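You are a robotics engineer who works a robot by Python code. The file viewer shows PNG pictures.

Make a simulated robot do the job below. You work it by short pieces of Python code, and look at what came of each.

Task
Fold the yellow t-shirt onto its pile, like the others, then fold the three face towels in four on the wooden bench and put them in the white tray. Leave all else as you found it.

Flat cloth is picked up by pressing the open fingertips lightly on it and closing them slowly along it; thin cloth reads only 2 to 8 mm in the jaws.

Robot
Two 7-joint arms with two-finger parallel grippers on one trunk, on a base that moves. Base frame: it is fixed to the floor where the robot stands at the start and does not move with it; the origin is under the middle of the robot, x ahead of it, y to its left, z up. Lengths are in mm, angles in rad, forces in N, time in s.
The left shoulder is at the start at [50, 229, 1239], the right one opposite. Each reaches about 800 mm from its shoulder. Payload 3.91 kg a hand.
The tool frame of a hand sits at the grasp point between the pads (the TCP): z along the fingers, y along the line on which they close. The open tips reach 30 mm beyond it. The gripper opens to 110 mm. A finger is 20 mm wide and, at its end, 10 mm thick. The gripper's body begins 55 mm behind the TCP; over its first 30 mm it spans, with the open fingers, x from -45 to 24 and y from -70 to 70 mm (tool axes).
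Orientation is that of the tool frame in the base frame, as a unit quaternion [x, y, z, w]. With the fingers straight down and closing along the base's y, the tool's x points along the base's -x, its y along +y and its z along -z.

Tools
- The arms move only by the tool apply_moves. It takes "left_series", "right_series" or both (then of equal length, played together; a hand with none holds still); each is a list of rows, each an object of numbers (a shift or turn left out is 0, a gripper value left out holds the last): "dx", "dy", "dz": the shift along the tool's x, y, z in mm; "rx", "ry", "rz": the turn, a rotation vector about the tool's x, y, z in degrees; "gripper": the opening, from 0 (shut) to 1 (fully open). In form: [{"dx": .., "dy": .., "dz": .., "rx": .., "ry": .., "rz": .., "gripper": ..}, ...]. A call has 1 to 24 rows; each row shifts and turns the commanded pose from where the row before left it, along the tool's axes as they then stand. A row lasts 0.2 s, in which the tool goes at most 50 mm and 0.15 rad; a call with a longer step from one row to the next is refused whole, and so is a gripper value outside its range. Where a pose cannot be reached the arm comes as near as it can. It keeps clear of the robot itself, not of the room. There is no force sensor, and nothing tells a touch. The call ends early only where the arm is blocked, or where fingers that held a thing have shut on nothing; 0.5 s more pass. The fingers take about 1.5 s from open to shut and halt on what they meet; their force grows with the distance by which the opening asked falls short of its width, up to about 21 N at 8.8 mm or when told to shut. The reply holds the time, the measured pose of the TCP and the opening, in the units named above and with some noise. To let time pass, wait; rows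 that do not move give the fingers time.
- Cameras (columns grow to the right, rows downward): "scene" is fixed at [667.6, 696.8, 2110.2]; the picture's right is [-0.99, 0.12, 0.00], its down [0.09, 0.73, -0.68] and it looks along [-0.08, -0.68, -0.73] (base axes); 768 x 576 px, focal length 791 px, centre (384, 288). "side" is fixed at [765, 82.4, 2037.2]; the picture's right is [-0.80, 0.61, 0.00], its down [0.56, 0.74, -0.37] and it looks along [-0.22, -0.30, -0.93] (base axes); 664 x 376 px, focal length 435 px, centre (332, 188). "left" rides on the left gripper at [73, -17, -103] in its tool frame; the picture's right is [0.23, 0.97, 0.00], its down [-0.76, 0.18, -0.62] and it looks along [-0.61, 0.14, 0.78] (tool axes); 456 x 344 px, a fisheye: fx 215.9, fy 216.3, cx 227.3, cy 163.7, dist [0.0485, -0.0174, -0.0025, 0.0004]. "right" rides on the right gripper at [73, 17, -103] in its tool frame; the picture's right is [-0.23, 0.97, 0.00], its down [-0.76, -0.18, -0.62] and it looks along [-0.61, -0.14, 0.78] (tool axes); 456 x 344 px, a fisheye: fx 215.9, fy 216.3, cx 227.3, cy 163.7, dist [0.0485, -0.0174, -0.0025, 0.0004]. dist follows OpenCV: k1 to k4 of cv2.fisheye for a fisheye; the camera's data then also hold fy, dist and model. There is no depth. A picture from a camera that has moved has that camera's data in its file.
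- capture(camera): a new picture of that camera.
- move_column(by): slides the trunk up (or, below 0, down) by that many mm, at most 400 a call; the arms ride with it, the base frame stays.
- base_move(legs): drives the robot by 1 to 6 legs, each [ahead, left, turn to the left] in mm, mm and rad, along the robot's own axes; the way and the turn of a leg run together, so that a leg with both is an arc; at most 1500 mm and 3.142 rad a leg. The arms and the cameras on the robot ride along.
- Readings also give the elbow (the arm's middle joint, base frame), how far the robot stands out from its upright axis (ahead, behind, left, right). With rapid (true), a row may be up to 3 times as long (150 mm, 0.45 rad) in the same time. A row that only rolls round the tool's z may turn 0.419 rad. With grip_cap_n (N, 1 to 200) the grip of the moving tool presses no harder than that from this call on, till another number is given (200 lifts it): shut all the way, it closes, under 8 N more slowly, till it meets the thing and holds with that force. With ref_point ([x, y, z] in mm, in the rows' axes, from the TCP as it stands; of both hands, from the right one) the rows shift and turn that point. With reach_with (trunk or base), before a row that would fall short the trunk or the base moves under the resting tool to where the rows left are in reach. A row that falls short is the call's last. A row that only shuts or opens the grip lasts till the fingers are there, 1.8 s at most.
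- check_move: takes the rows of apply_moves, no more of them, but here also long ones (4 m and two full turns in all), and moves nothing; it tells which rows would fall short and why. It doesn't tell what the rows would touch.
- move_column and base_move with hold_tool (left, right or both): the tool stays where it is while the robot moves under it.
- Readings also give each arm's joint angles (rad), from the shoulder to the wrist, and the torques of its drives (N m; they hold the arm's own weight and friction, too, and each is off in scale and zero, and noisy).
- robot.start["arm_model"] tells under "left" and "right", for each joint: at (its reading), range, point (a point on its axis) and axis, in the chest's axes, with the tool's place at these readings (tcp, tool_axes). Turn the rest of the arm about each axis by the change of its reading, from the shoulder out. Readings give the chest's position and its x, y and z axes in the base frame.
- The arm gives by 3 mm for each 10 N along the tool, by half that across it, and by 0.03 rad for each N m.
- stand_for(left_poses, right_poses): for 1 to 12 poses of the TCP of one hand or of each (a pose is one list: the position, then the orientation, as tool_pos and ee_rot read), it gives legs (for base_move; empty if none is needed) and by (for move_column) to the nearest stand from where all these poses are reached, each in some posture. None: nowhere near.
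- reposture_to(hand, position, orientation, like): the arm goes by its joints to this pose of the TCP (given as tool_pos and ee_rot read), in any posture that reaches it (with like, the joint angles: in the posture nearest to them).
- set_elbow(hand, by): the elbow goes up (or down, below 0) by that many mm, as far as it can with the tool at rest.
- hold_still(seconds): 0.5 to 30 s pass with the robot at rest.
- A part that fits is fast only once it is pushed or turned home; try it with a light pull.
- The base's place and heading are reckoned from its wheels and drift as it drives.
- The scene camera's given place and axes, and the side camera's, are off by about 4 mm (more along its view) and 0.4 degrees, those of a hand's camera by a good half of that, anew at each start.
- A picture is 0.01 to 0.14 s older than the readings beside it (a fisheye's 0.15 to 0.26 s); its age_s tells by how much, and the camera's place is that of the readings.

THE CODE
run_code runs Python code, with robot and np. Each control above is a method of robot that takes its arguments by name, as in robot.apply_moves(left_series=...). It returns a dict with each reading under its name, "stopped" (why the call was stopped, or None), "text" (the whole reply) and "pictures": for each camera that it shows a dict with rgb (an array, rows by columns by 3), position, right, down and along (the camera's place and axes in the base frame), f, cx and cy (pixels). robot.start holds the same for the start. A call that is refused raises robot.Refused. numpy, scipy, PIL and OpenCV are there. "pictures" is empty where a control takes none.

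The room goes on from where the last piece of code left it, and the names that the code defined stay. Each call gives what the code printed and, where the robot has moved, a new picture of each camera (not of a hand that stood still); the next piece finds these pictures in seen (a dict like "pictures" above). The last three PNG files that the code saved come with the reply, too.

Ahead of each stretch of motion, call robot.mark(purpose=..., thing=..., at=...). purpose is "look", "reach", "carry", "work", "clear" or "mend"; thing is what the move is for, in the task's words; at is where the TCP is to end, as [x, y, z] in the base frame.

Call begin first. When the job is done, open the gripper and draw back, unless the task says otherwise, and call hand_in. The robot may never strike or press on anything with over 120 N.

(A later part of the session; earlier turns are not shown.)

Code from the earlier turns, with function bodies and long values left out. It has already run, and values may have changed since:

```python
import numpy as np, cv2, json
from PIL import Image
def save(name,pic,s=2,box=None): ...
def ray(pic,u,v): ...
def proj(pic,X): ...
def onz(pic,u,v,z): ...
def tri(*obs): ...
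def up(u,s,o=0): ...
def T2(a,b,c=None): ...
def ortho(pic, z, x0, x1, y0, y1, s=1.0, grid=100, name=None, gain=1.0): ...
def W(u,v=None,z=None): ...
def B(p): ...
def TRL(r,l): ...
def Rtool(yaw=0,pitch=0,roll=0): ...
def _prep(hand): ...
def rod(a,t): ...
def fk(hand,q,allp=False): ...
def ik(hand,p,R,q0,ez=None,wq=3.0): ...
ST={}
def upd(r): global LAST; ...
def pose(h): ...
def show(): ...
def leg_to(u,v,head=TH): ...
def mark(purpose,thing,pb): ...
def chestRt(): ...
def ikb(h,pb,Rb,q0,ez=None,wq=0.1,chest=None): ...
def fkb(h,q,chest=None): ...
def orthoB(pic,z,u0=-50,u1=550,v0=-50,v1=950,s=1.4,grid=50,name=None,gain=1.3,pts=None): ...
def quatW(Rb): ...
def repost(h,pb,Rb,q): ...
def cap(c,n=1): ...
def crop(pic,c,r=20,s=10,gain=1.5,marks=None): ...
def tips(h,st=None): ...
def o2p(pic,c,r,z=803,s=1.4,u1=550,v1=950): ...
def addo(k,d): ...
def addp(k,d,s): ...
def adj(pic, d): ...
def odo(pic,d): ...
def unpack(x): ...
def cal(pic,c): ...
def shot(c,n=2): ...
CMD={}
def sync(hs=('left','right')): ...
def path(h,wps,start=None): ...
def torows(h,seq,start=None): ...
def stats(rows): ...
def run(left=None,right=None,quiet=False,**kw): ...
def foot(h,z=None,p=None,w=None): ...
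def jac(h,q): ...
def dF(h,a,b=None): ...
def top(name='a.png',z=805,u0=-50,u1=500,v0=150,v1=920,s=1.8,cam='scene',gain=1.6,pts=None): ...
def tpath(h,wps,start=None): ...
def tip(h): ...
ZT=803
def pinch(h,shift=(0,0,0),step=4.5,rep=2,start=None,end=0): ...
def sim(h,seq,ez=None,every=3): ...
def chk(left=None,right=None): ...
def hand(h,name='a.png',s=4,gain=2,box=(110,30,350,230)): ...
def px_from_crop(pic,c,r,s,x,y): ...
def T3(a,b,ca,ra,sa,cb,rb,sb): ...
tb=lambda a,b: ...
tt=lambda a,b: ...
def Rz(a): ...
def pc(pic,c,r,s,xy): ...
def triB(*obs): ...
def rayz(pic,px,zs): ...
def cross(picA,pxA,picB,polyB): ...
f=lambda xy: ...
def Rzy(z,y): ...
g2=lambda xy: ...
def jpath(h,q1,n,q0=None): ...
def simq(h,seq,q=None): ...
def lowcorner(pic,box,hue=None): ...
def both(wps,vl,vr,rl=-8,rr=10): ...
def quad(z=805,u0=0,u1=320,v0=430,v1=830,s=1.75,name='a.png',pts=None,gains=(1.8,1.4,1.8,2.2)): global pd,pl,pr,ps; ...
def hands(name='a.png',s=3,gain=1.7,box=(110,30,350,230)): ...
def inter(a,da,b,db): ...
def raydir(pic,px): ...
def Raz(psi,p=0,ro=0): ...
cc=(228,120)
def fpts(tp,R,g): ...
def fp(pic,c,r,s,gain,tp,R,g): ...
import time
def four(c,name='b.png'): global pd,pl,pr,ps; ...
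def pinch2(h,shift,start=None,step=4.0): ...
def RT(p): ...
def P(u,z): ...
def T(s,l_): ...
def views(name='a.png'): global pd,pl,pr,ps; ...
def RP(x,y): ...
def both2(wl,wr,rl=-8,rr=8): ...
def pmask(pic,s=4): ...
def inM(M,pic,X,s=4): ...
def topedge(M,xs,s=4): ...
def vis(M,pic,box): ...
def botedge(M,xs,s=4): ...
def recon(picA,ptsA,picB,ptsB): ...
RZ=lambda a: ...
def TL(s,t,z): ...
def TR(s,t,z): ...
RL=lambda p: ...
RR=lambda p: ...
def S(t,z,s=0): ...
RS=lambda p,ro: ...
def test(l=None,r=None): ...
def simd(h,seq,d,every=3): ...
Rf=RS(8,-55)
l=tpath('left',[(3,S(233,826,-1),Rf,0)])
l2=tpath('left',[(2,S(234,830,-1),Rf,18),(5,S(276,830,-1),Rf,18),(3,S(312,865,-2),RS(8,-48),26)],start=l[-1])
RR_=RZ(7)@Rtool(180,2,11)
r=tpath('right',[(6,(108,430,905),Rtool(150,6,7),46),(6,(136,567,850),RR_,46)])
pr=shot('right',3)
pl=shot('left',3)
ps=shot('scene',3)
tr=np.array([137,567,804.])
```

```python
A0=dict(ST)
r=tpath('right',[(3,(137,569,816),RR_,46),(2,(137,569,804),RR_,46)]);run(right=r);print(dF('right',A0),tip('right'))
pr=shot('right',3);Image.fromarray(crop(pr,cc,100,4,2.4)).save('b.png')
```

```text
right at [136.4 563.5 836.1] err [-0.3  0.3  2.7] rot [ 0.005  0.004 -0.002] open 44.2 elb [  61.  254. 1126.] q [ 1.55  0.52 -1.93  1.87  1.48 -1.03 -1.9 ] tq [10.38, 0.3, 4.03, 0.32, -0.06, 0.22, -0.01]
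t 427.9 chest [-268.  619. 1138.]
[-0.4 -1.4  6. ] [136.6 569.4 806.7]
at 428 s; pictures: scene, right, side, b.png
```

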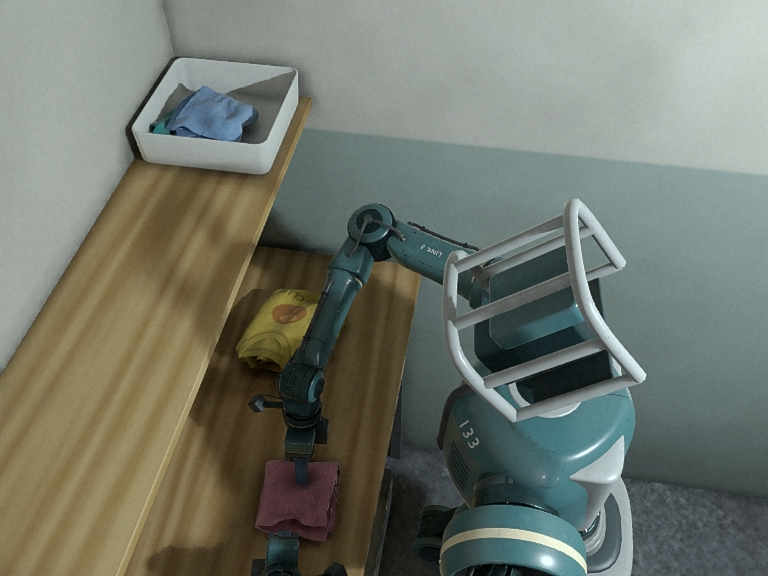

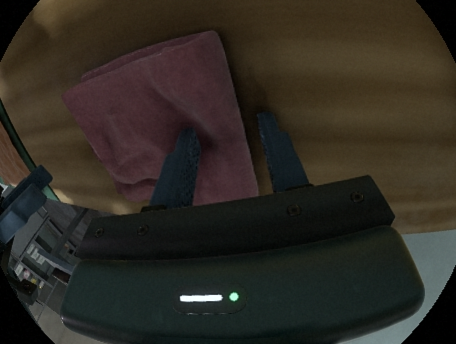

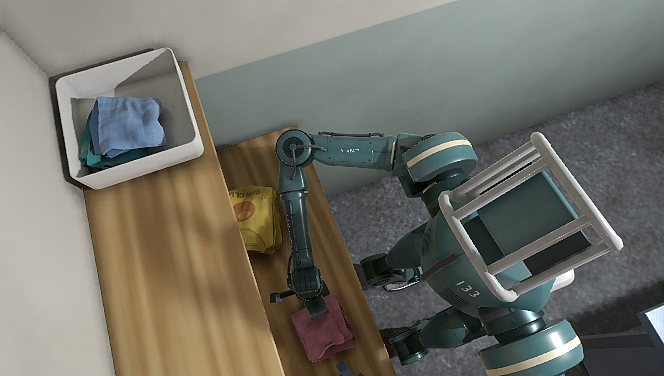

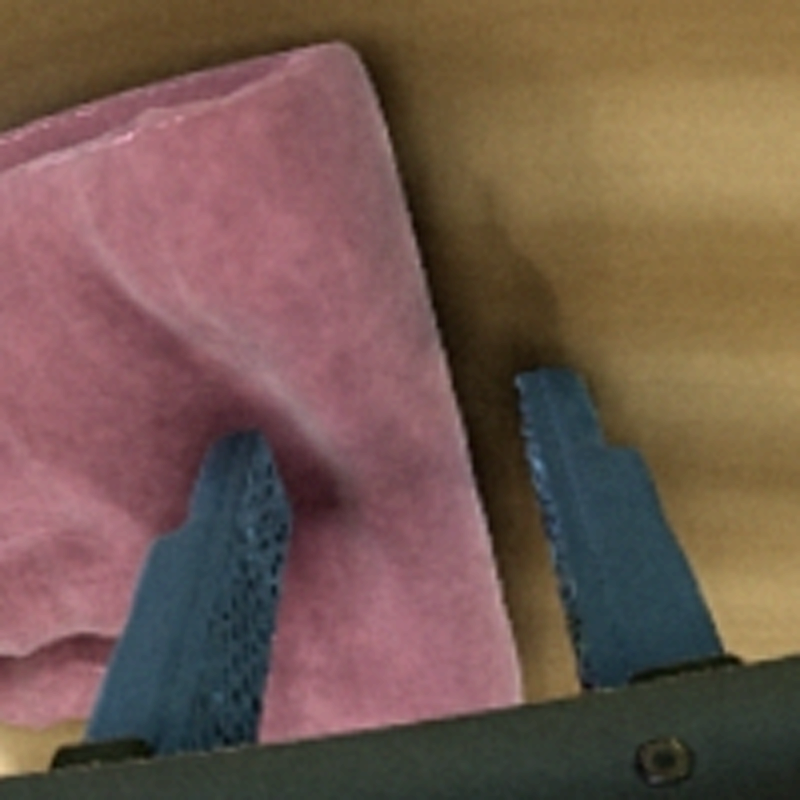

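```python
r=pinch2('right',(-1.8,15,0))
ok=run(right=r)
pr=shot('right',3);Image.fromarray(crop(pr,cc,100,4,2.4)).save('b.png')
```

```text
right at [135.4 580.  839.3] err [0.6 1.8 5.9] rot [ 0.008  0.003 -0.002] open 9.6 elb [  67.  266. 1126.] q [ 1.55  0.48 -1.92  1.85  1.48 -1.03 -1.87] tq [8.11, 0.19, 1.25, 0.34, 0.01, -0.46, 0.02]
t 430.6 chest [-268.  620. 1138.]
at 431 s; pictures: scene, right, side, b.png
```

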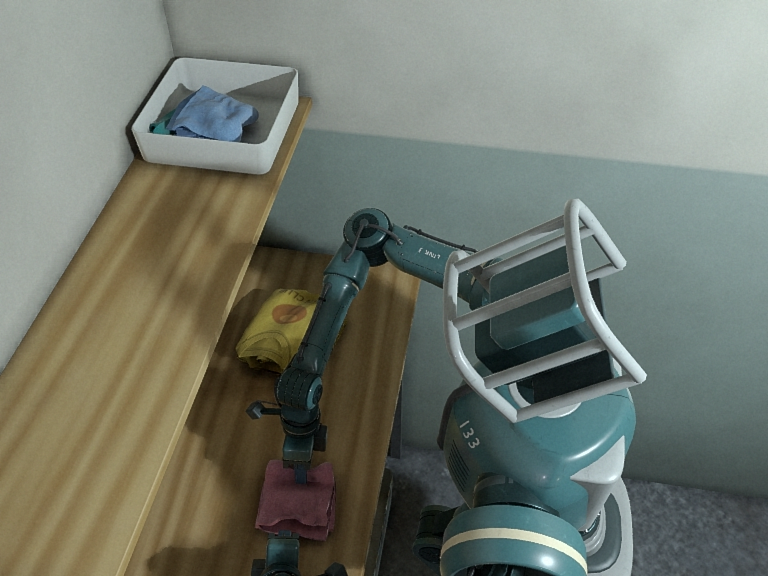

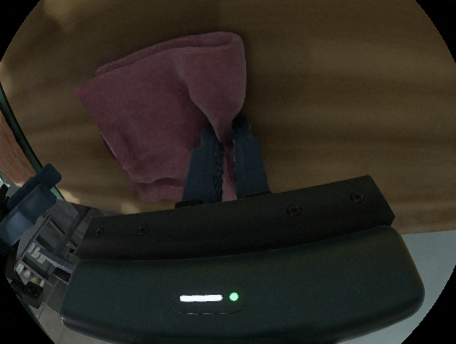

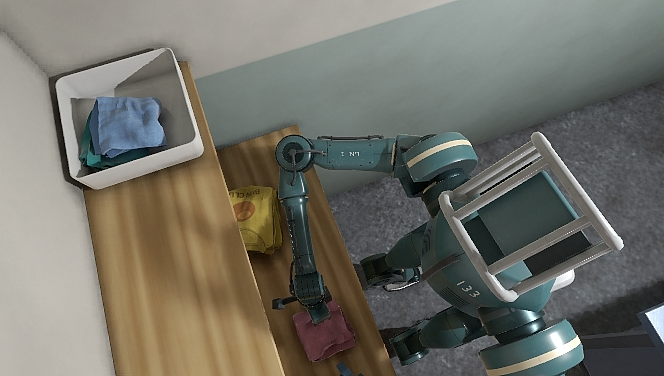

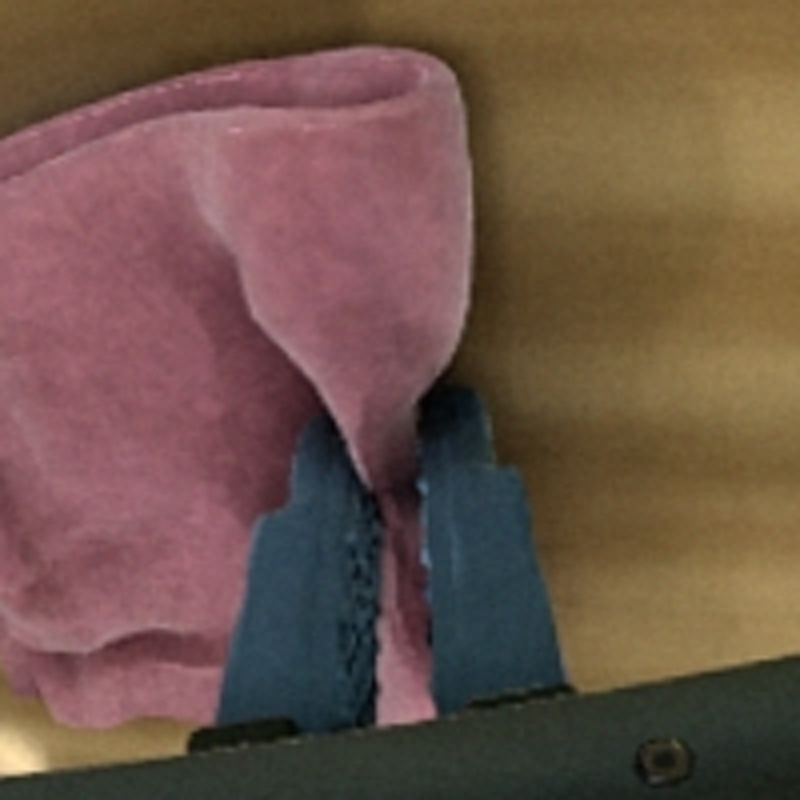

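```python
mark('carry','pink face towel',(325,160,1295))
res=upd(robot.move_column(by=100));print(res['stopped']);sync();CMD['right'][2]=0
print(tip('right'),tip('left'),ST['right_opening'],B(ST['chest position']))
wp=[(4,(118,585,ZT+158),Rtool(170,0,2),0),(8,(112,465,1080),Rtool(112,10,0),0),(7,(135,310,1290),Rtool(90,28,0),0)]
r=tpath('right',wp);chk(right=r);sim('right',r,every=4)
if ST['right_opening']>5:
    run(right=r)
    time.sleep(1.0)
ps=shot('scene',3);pd=shot('side',3)
c1=(320,225);c2=(268,170)
Image.fromarray(np.hstack([crop(ps,c1,45,10,1.7),crop(pd,c2,36,12.5,1.4)])).save('a.png')
```

```text
None
[134.7 584.1 903.5] [120.9 732.1 964.7] 9.4 [-267.509  619.627 1239.2  ]
right 19 (np.float64(43.8), np.float64(0.128))
every row is in reach
right 3 [ 1.69  0.38 -1.89  1.9   1.59 -1.24 -1.47] 0.0 elb [  76.  293. 1268.] wr [ 118.  577. 1181.]
right 7 [ 1.82  0.55 -1.86  2.09  1.59 -1.29 -0.95] 0.0 elb [  50.  245. 1302.] wr [  93.  534. 1234.]
right 11 [ 2.    0.82 -1.83  2.23  1.67 -1.41 -0.58] 0.0 elb [  -9.  178. 1328.] wr [  74.  465. 1297.]
right 15 [ 2.23  1.12 -1.71  2.24  1.76 -1.58 -0.63] 0.0 elb [ -94.  120. 1330.] wr [  45.  380. 1392.]
right 18 [ 2.39  1.21 -1.62  2.02  1.79 -1.76 -0.75] 0.0 elb [-129.  107. 1331.] wr [  32.  310. 1484.]
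right at [ 119.1  307.5 1316.5] err [-1.8 -2.5  0. ] rot [ 0.004 -0.002 -0.003] open 9.1 elb [-129.  106. 1327.] q [ 2.36  1.22 -1.58  2.02  1.78 -1.77 -0.74] tq [6.73, -5.65, 3.97, -2.32, -0.4, 0.46, 0.16]
t 437.1 chest [-268.  620. 1239.]
at 438 s; pictures: scene, right, left, side, a.png
```

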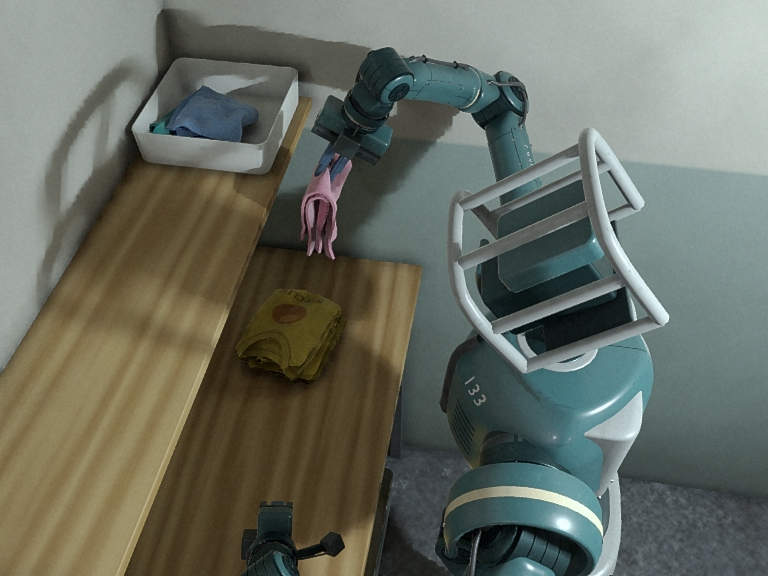

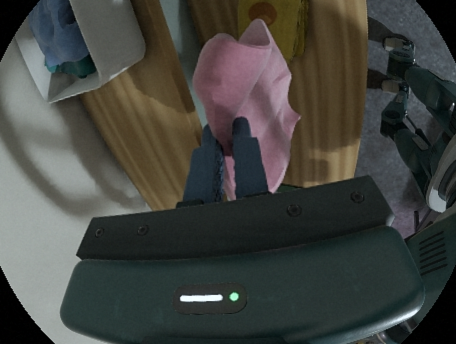

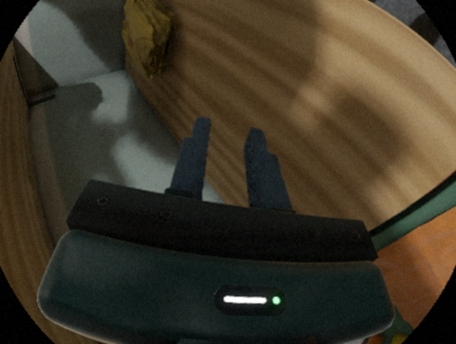

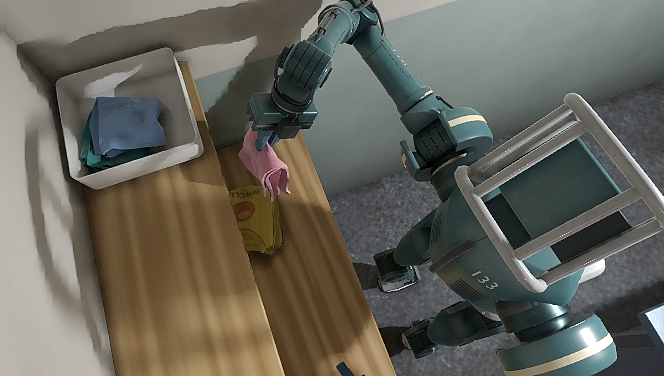

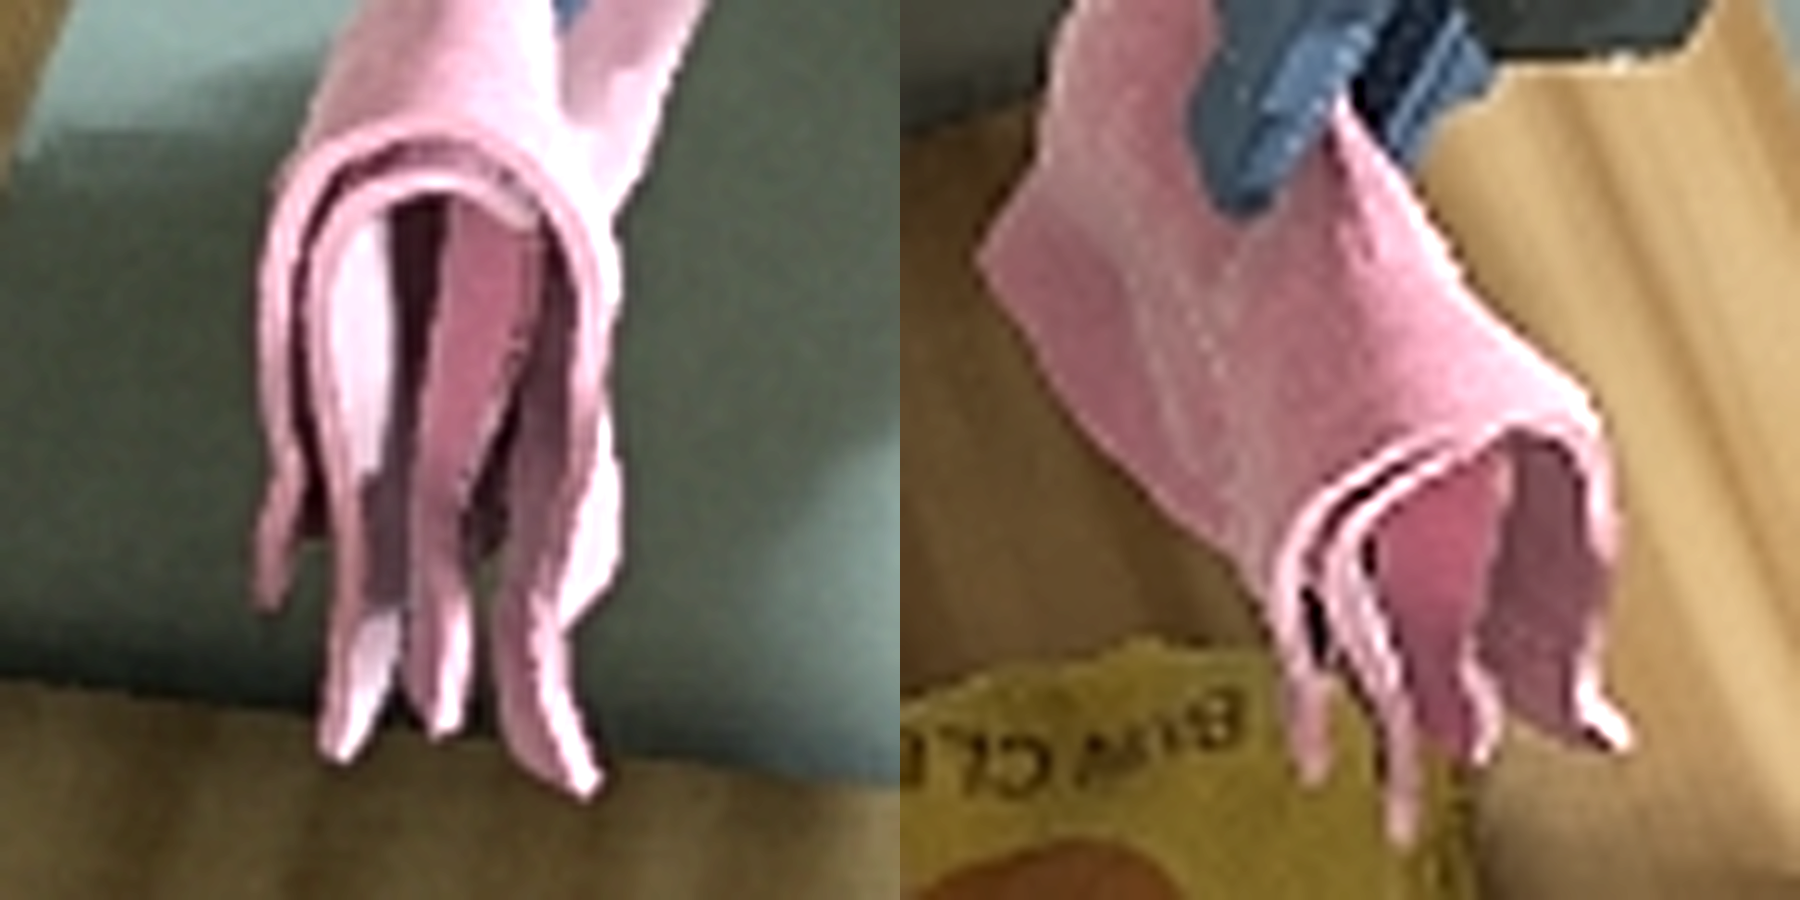

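```python
def T(s,d): return triB(pc(ps,c1,45,10,s),pc(pd,c2,36,12.5,(d[0]-900,d[1])))
for nm,s,d in(('L1',(268,605),(1312,780)),('L2',(340,760),(1402,840)),('L3',(440,735),(1482,762)),('L4',(590,795),(1625,745))): print(nm,T(s,d))
print(tip('right'))
ps=shot('scene',6);pd=shot('side',6);pr=shot('right',4)
Image.fromarray(np.hstack([orthoB(p,1275,220,490,10,280,2.6,gain=g) for p,g in((ps,1.6),(pd,1.3))])).save('b.png')
c1=proj(ps,W(375,146,1270));c2=proj(pd,W(375,146,1270))
Image.fromarray(np.hstack([crop(ps,c1,75,6,1.7),crop(pd,c2,75,6,1.3)])).save('a.png')
```

```text
L1 (array([ 158.4,  368.5, 1200.5]), [0.0, 0.0])
L2 (array([ 147.9,  371.3, 1168.9]), [0.0, 0.0])
L3 (array([ 131.7,  363.8, 1170.4]), [0.8, 0.8])
L4 (array([ 106.9,  365.6, 1161.7]), [0.0, 0.0])
[ 133.3  307.5 1290. ]
at 438 s; pictures: b.png, a.png
```

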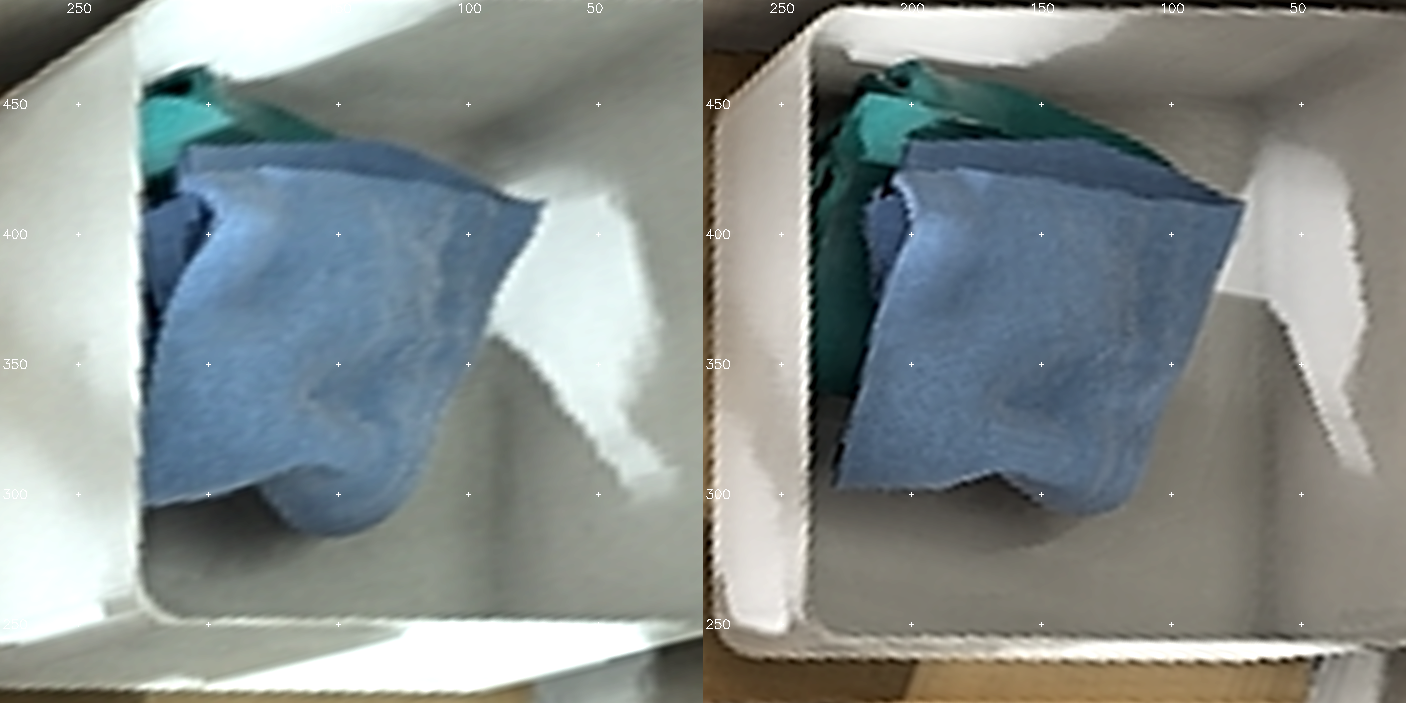

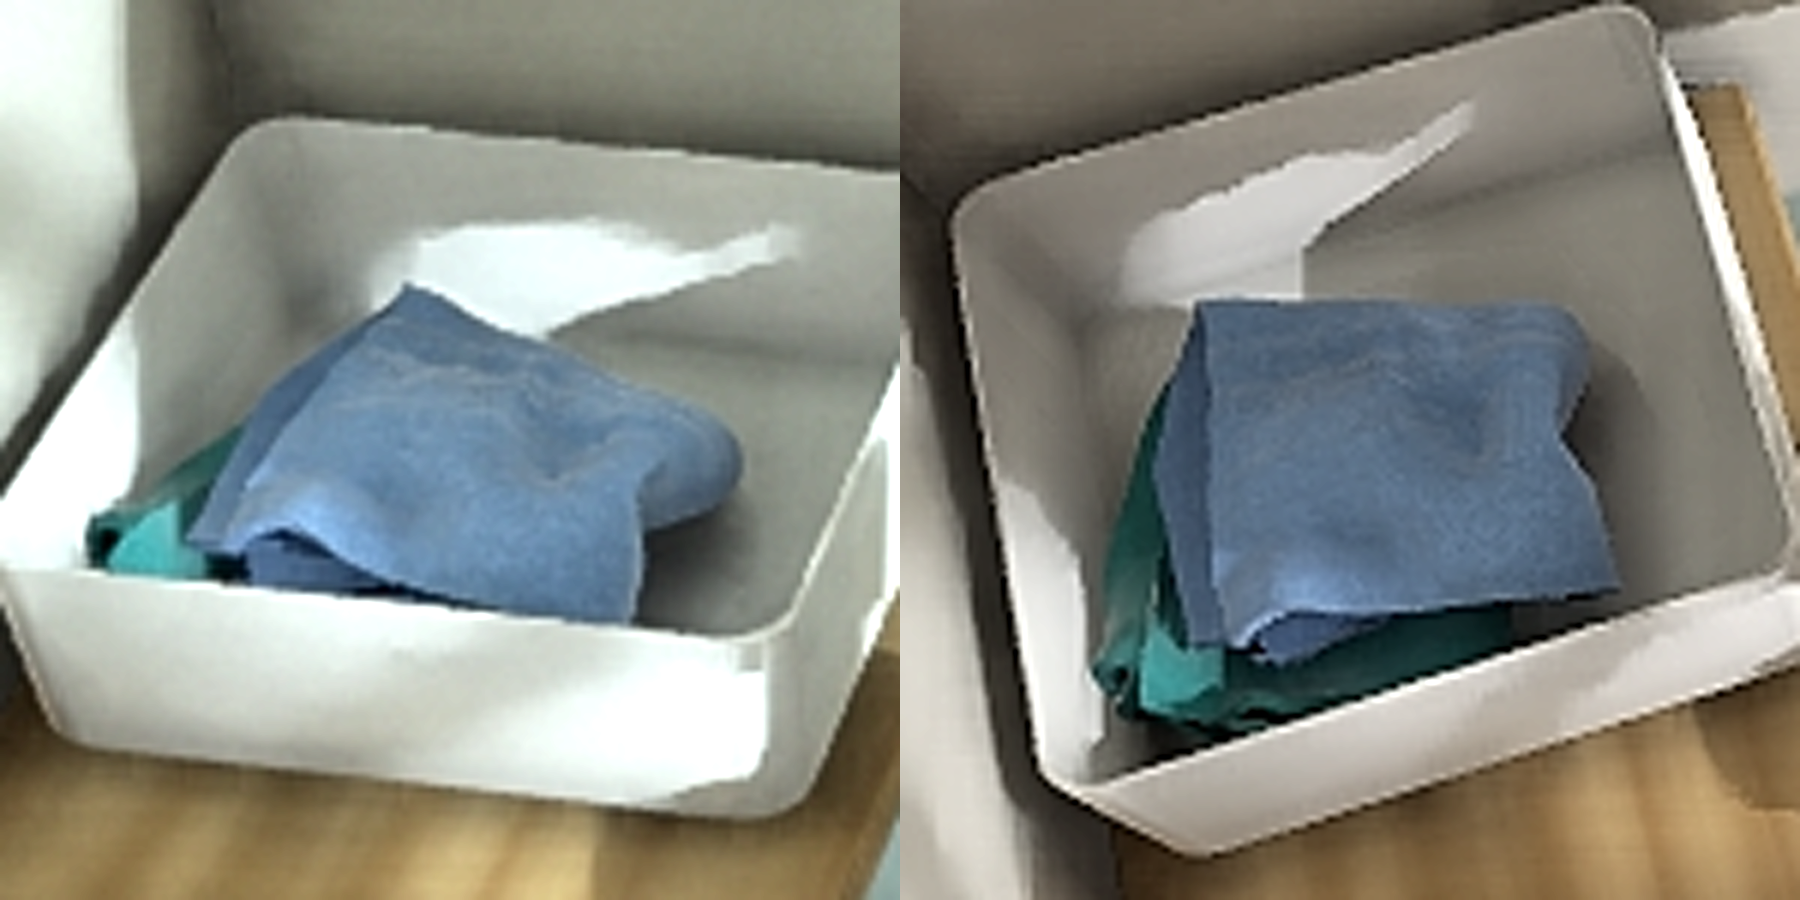

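```python
def T2(s,d): return triB(pc(ps,c1,75,6,s),pc(pd,c2,75,6,(d[0]-900,d[1])))
for nm,s,d in(('far right',(408,285),(1198,300)),('far left top',(228,545),(1230,648)),('far left 2nd',(190,540),(1192,645)),('wave',(285,525),(1275,612)),('dimple',(555,478),(1460,445)),('notch',(640,490),(1562,440)),('teal',(180,497),(1153,625)),('teal2',(90,520),(1095,665)),('rim',(745,640),(1788,570)),('rim2',(272,120),(962,195))): print(nm,T2(s,d))
```

```text
far right (array([ 411.7,   70.9, 1274.6]), [0.1, 0.1])
far left top (array([ 424.7,  203. , 1270.7]), [1.1, 1.1])
far left 2nd (array([ 439.8,  193.8, 1264.1]), [0.2, 0.2])
wave (array([ 406.7,  200.2, 1277.9]), [0.8, 0.8])
dimple (array([ 340.7,  154.2, 1269.7]), [0.8, 0.8])
notch (array([ 305.8,  175.3, 1284.6]), [0.2, 0.2])
teal (array([ 444.3,  188.8, 1275. ]), [1.7, 1.7])
teal2 (array([ 470.3,  191.3, 1265.8]), [0.9, 0.9])
rim (array([ 247.3,  259.8, 1302.2]), [1.2, 1.2])
rim2 (array([ 471.8,   16.1, 1292.7]), [0.5, 0.5])
at 438 s; pictures: none, as the robot has not moved
```

```python
wp2=[(8,(175,195,1455),Rtool(88,50,0),0),(5,(320,158,1460),RT(58),0),(5,(420,146,1430),RT(61),0)]
r=tpath('right',wp2);chk(right=r);run(right=r)
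time.sleep(0.8)
ps=shot('scene',3);pd=shot('side',3)
c1=proj(ps,W(410,146,1330));c2=proj(pd,W(410,146,1330))
Image.fromarray(np.hstack([crop(ps,c1,90,5,1.5),crop(pd,c2,75,6,1.2)])).save('a.png')
```

```text
right 18 (np.float64(36.2), np.float64(0.048))
every row is in reach
right at [ 392.2  148.3 1443.8] err [-2.  -2.3 -0.7] rot [ 0.002 -0.001  0.   ] open 8.9 elb [ -21.  187. 1368.] q [ 2.15  0.78 -1.56  0.81  1.38 -1.12 -1.37] tq [13.12, -4.39, 3.64, 0.85, -0.22, 1.08, 0.09]
t 442.0 chest [-268.  620. 1239.]
at 444 s; pictures: scene, right, side, a.png
```

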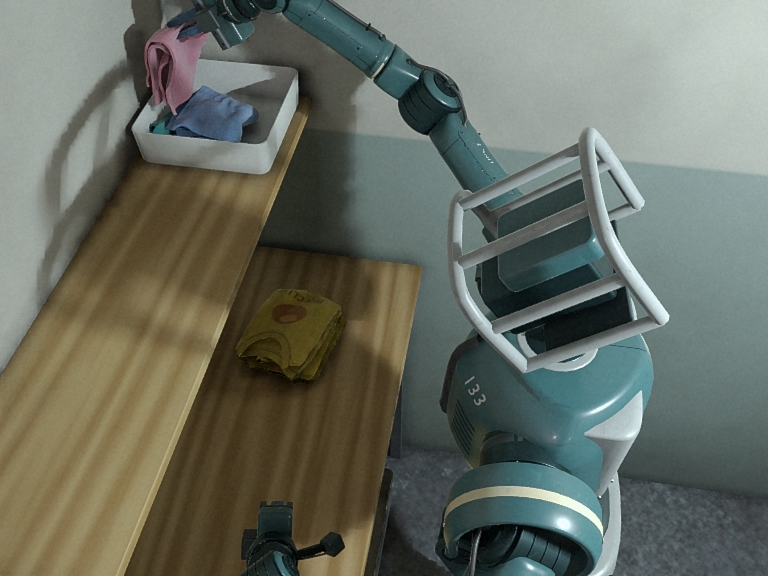

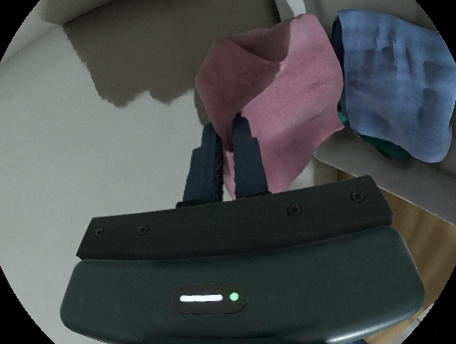

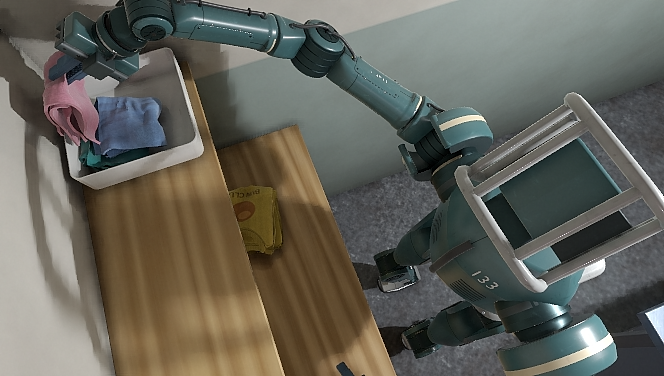

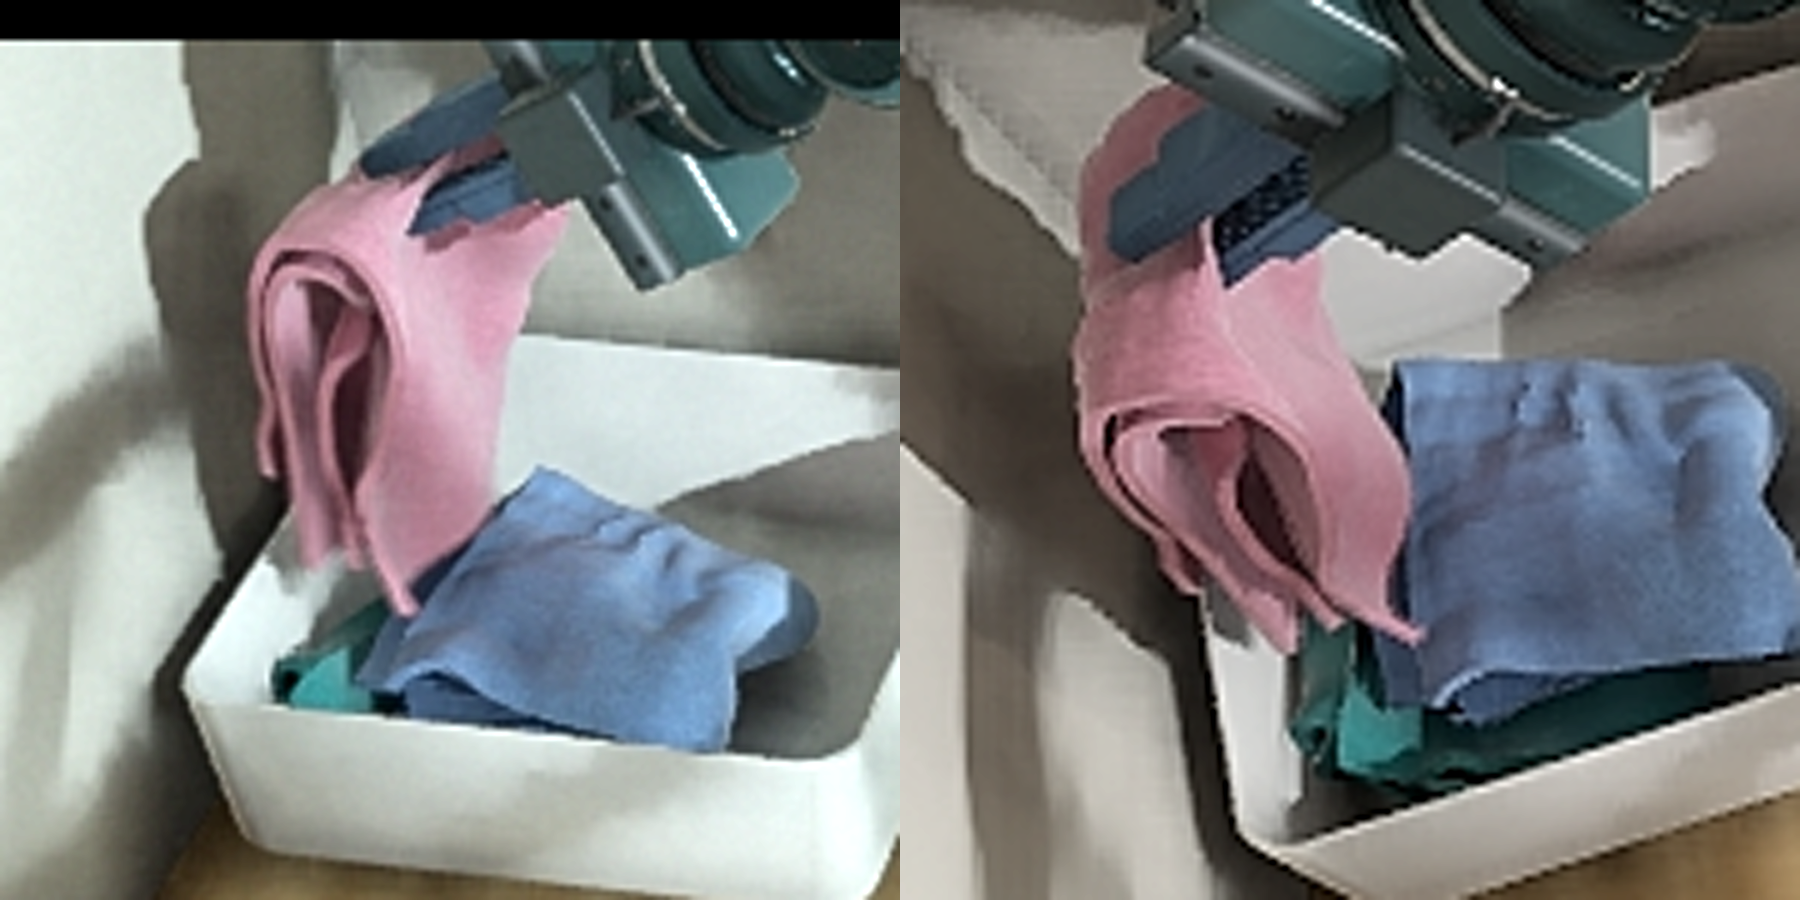

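```python
def T(s,d): return triB(pc(ps,c1,90,5,s),pc(pd,c2,75,6,(d[0]-900,d[1])))
for nm,s,d in(('L1',(268,475),(1187,590)),('L2',(315,566),(1288,650)),('L3',(355,565),(1332,625)),('L4',(405,612),(1420,638)),('loop',(290,232),(1150,395))): print(nm,T(s,d))
print(tip('right'))
pr=shot('right',4);Image.fromarray(crop(pr,(290,100),110,4.5,1.8)).save('b.png')
print(rayz(pr,(315,15),(1290,1305,1320)),rayz(pr,(343,127),(1290,1305,1320)),rayz(pr,(343,68),(1290,1305,1320)))
```

```text
L1 (array([ 460.2,  184.2, 1339.6]), [0.5, 0.5])
L2 (array([ 446.3,  195.1, 1311.8]), [1.2, 1.2])
L3 (array([ 433.1,  190.5, 1310.6]), [0.7, 0.7])
L4 (array([ 414.5,  196.1, 1297.4]), [0.6, 0.6])
loop (array([ 414.7,  207. , 1449. ]), [3.7, 3.7])
[ 418.   143.8 1429.3]
[[435.0, 78.0, 1290.0], [423.0, 79.0, 1305.0], [410.0, 80.0, 1320.0]] [[423.0, 201.0, 1290.0], [412.0, 192.0, 1305.0], [400.0, 184.0, 1320.0]] [[414.0, 134.0, 1290.0], [403.0, 131.0, 1305.0], [393.0, 128.0, 1320.0]]
at 444 s; pictures: b.png
```

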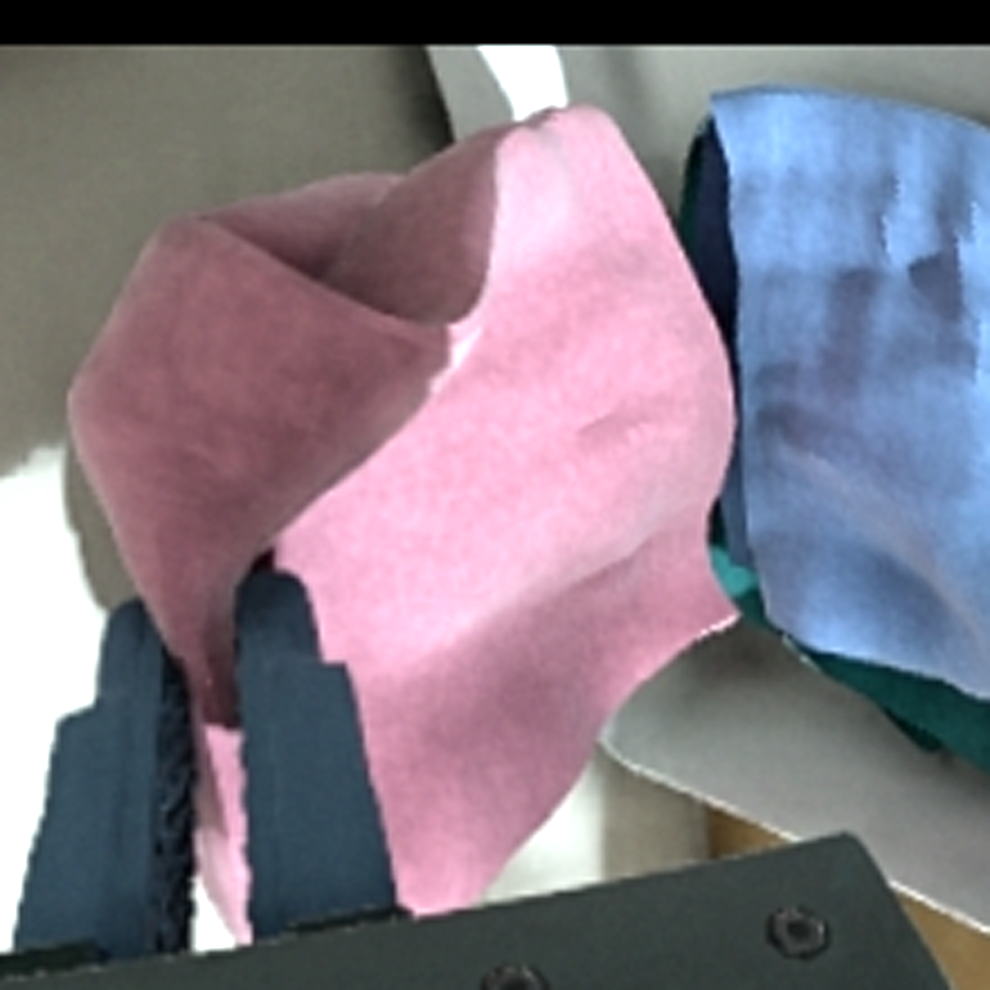

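```python
wp3=[(2,P(431,1413),RT(59),0),(3,P(408,1402),RT(48),0),(3,P(374,1381),RT(36),0)]
r=tpath('right',wp3);chk(right=r);run(right=r)
ps=shot('scene',3);pd=shot('side',3);pr=shot('right',3)
c1=proj(ps,W(390,146,1310));c2=proj(pd,W(390,146,1310))
Image.fromarray(np.hstack([crop(ps,c1,75,6,1.5),crop(pd,c2,75,6,1.2)])).save('a.png')
Image.fromarray(crop(pr,(280,100),110,4.5,1.8)).save('b.png')
```

```text
right 8 (np.float64(13.2), np.float64(0.07))
every row is in reach
right at [ 354.5  157.3 1405.6] err [-2.2 -1.8  0.3] rot [ 0.005 -0.009 -0.005] open 8.9 elb [   0.  227. 1389.] q [ 2.17  0.62 -1.54  0.51  1.45 -1.54 -1.52] tq [13.16, -4.11, 2.23, 1.34, -0.02, 0.53, 0.07]
t 445.6 chest [-268.  620. 1239.]
at 446 s; pictures: scene, right, side, a.png, b.png
```

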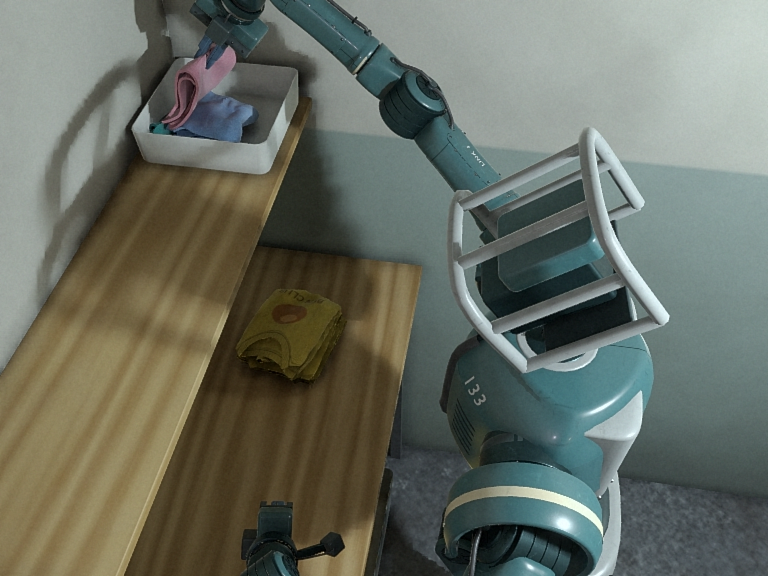

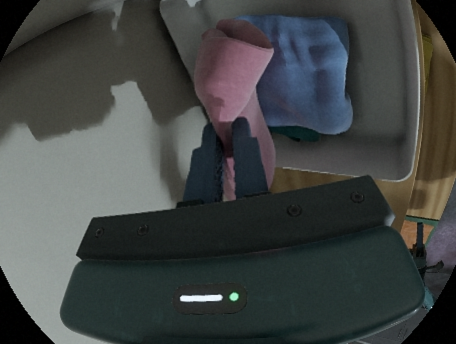

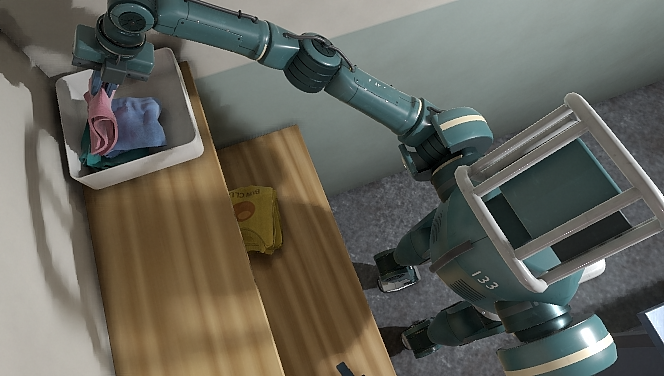

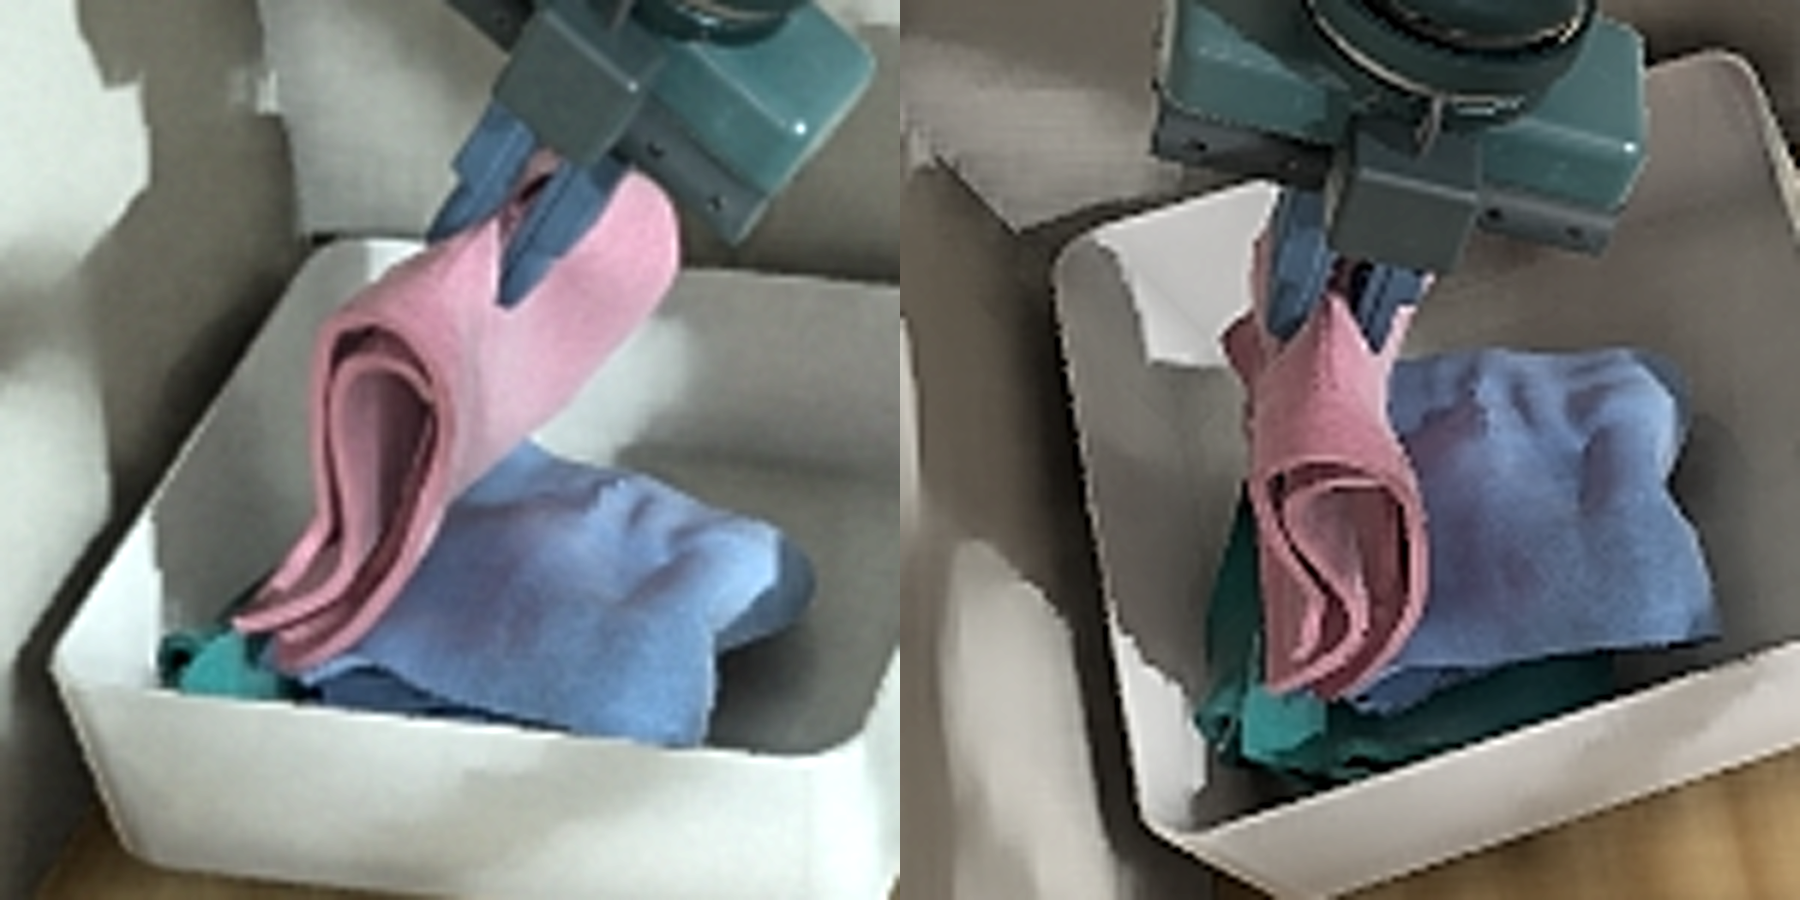

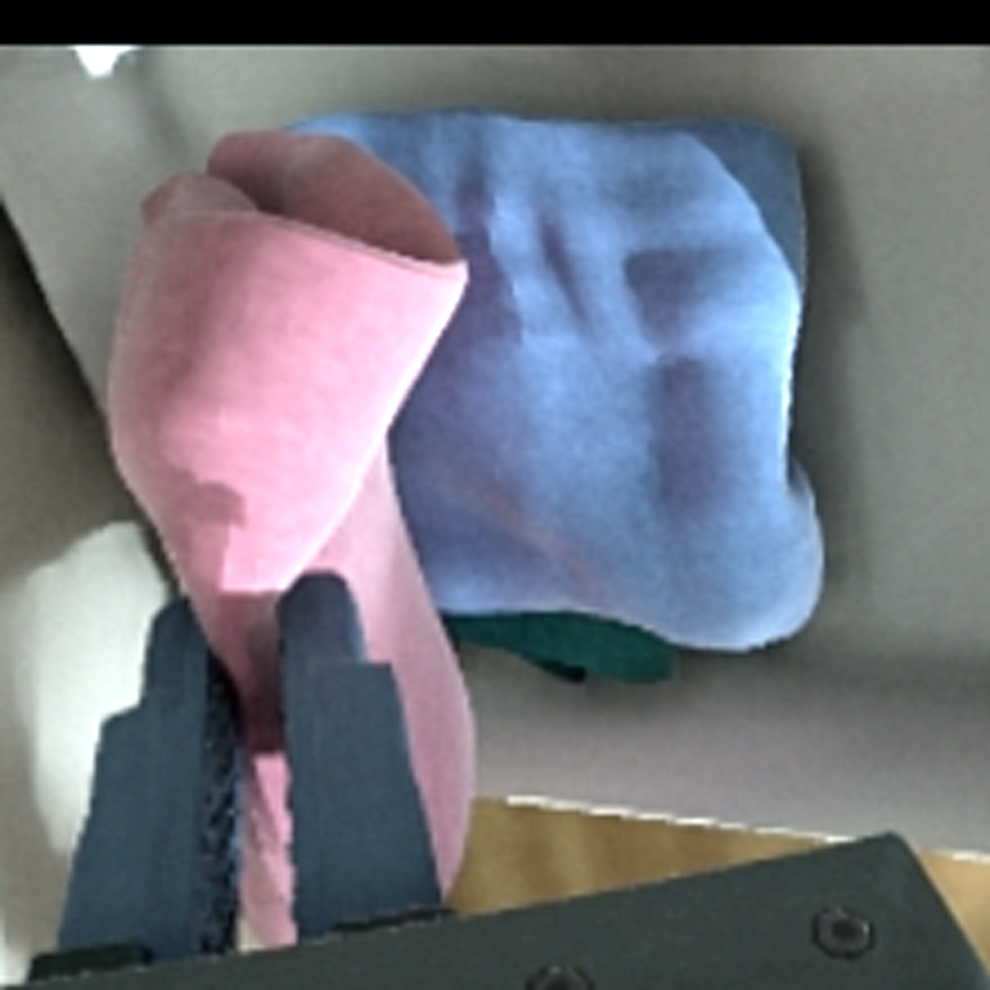

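```python
wp4=[(3,P(343,1347),RT(26),0),(3,P(325,1312),RT(19),0),(2,P(321,1293),RT(16),0)]
r=tpath('right',wp4);chk(right=r);run(right=r)
ps=shot('scene',3);pd=shot('side',3);pr=shot('right',3)
c1=proj(ps,W(370,146,1295));c2=proj(pd,W(370,146,1295))
Image.fromarray(np.hstack([crop(ps,c1,75,6,1.5),crop(pd,c2,75,6,1.2)])).save('a.png')
Image.fromarray(crop(pr,(220,120),110,4.5,1.8)).save('b.png')
```

```text
right 8 (np.float64(14.8), np.float64(0.058))
every row is in reach
right at [ 311.3  165.6 1322.1] err [-1.5 -1.2  0.3] rot [ 0.006 -0.009 -0.003] open 8.9 elb [  -5.  200. 1361.] q [ 2.1   0.73 -1.62  0.7   1.56 -1.78 -1.43] tq [12.71, -4.39, 2.83, 0.51, 0.0, 0.16, 0.06]
t 448.3 chest [-268.  620. 1239.]
at 448 s; pictures: scene, right, side, a.png, b.png
```

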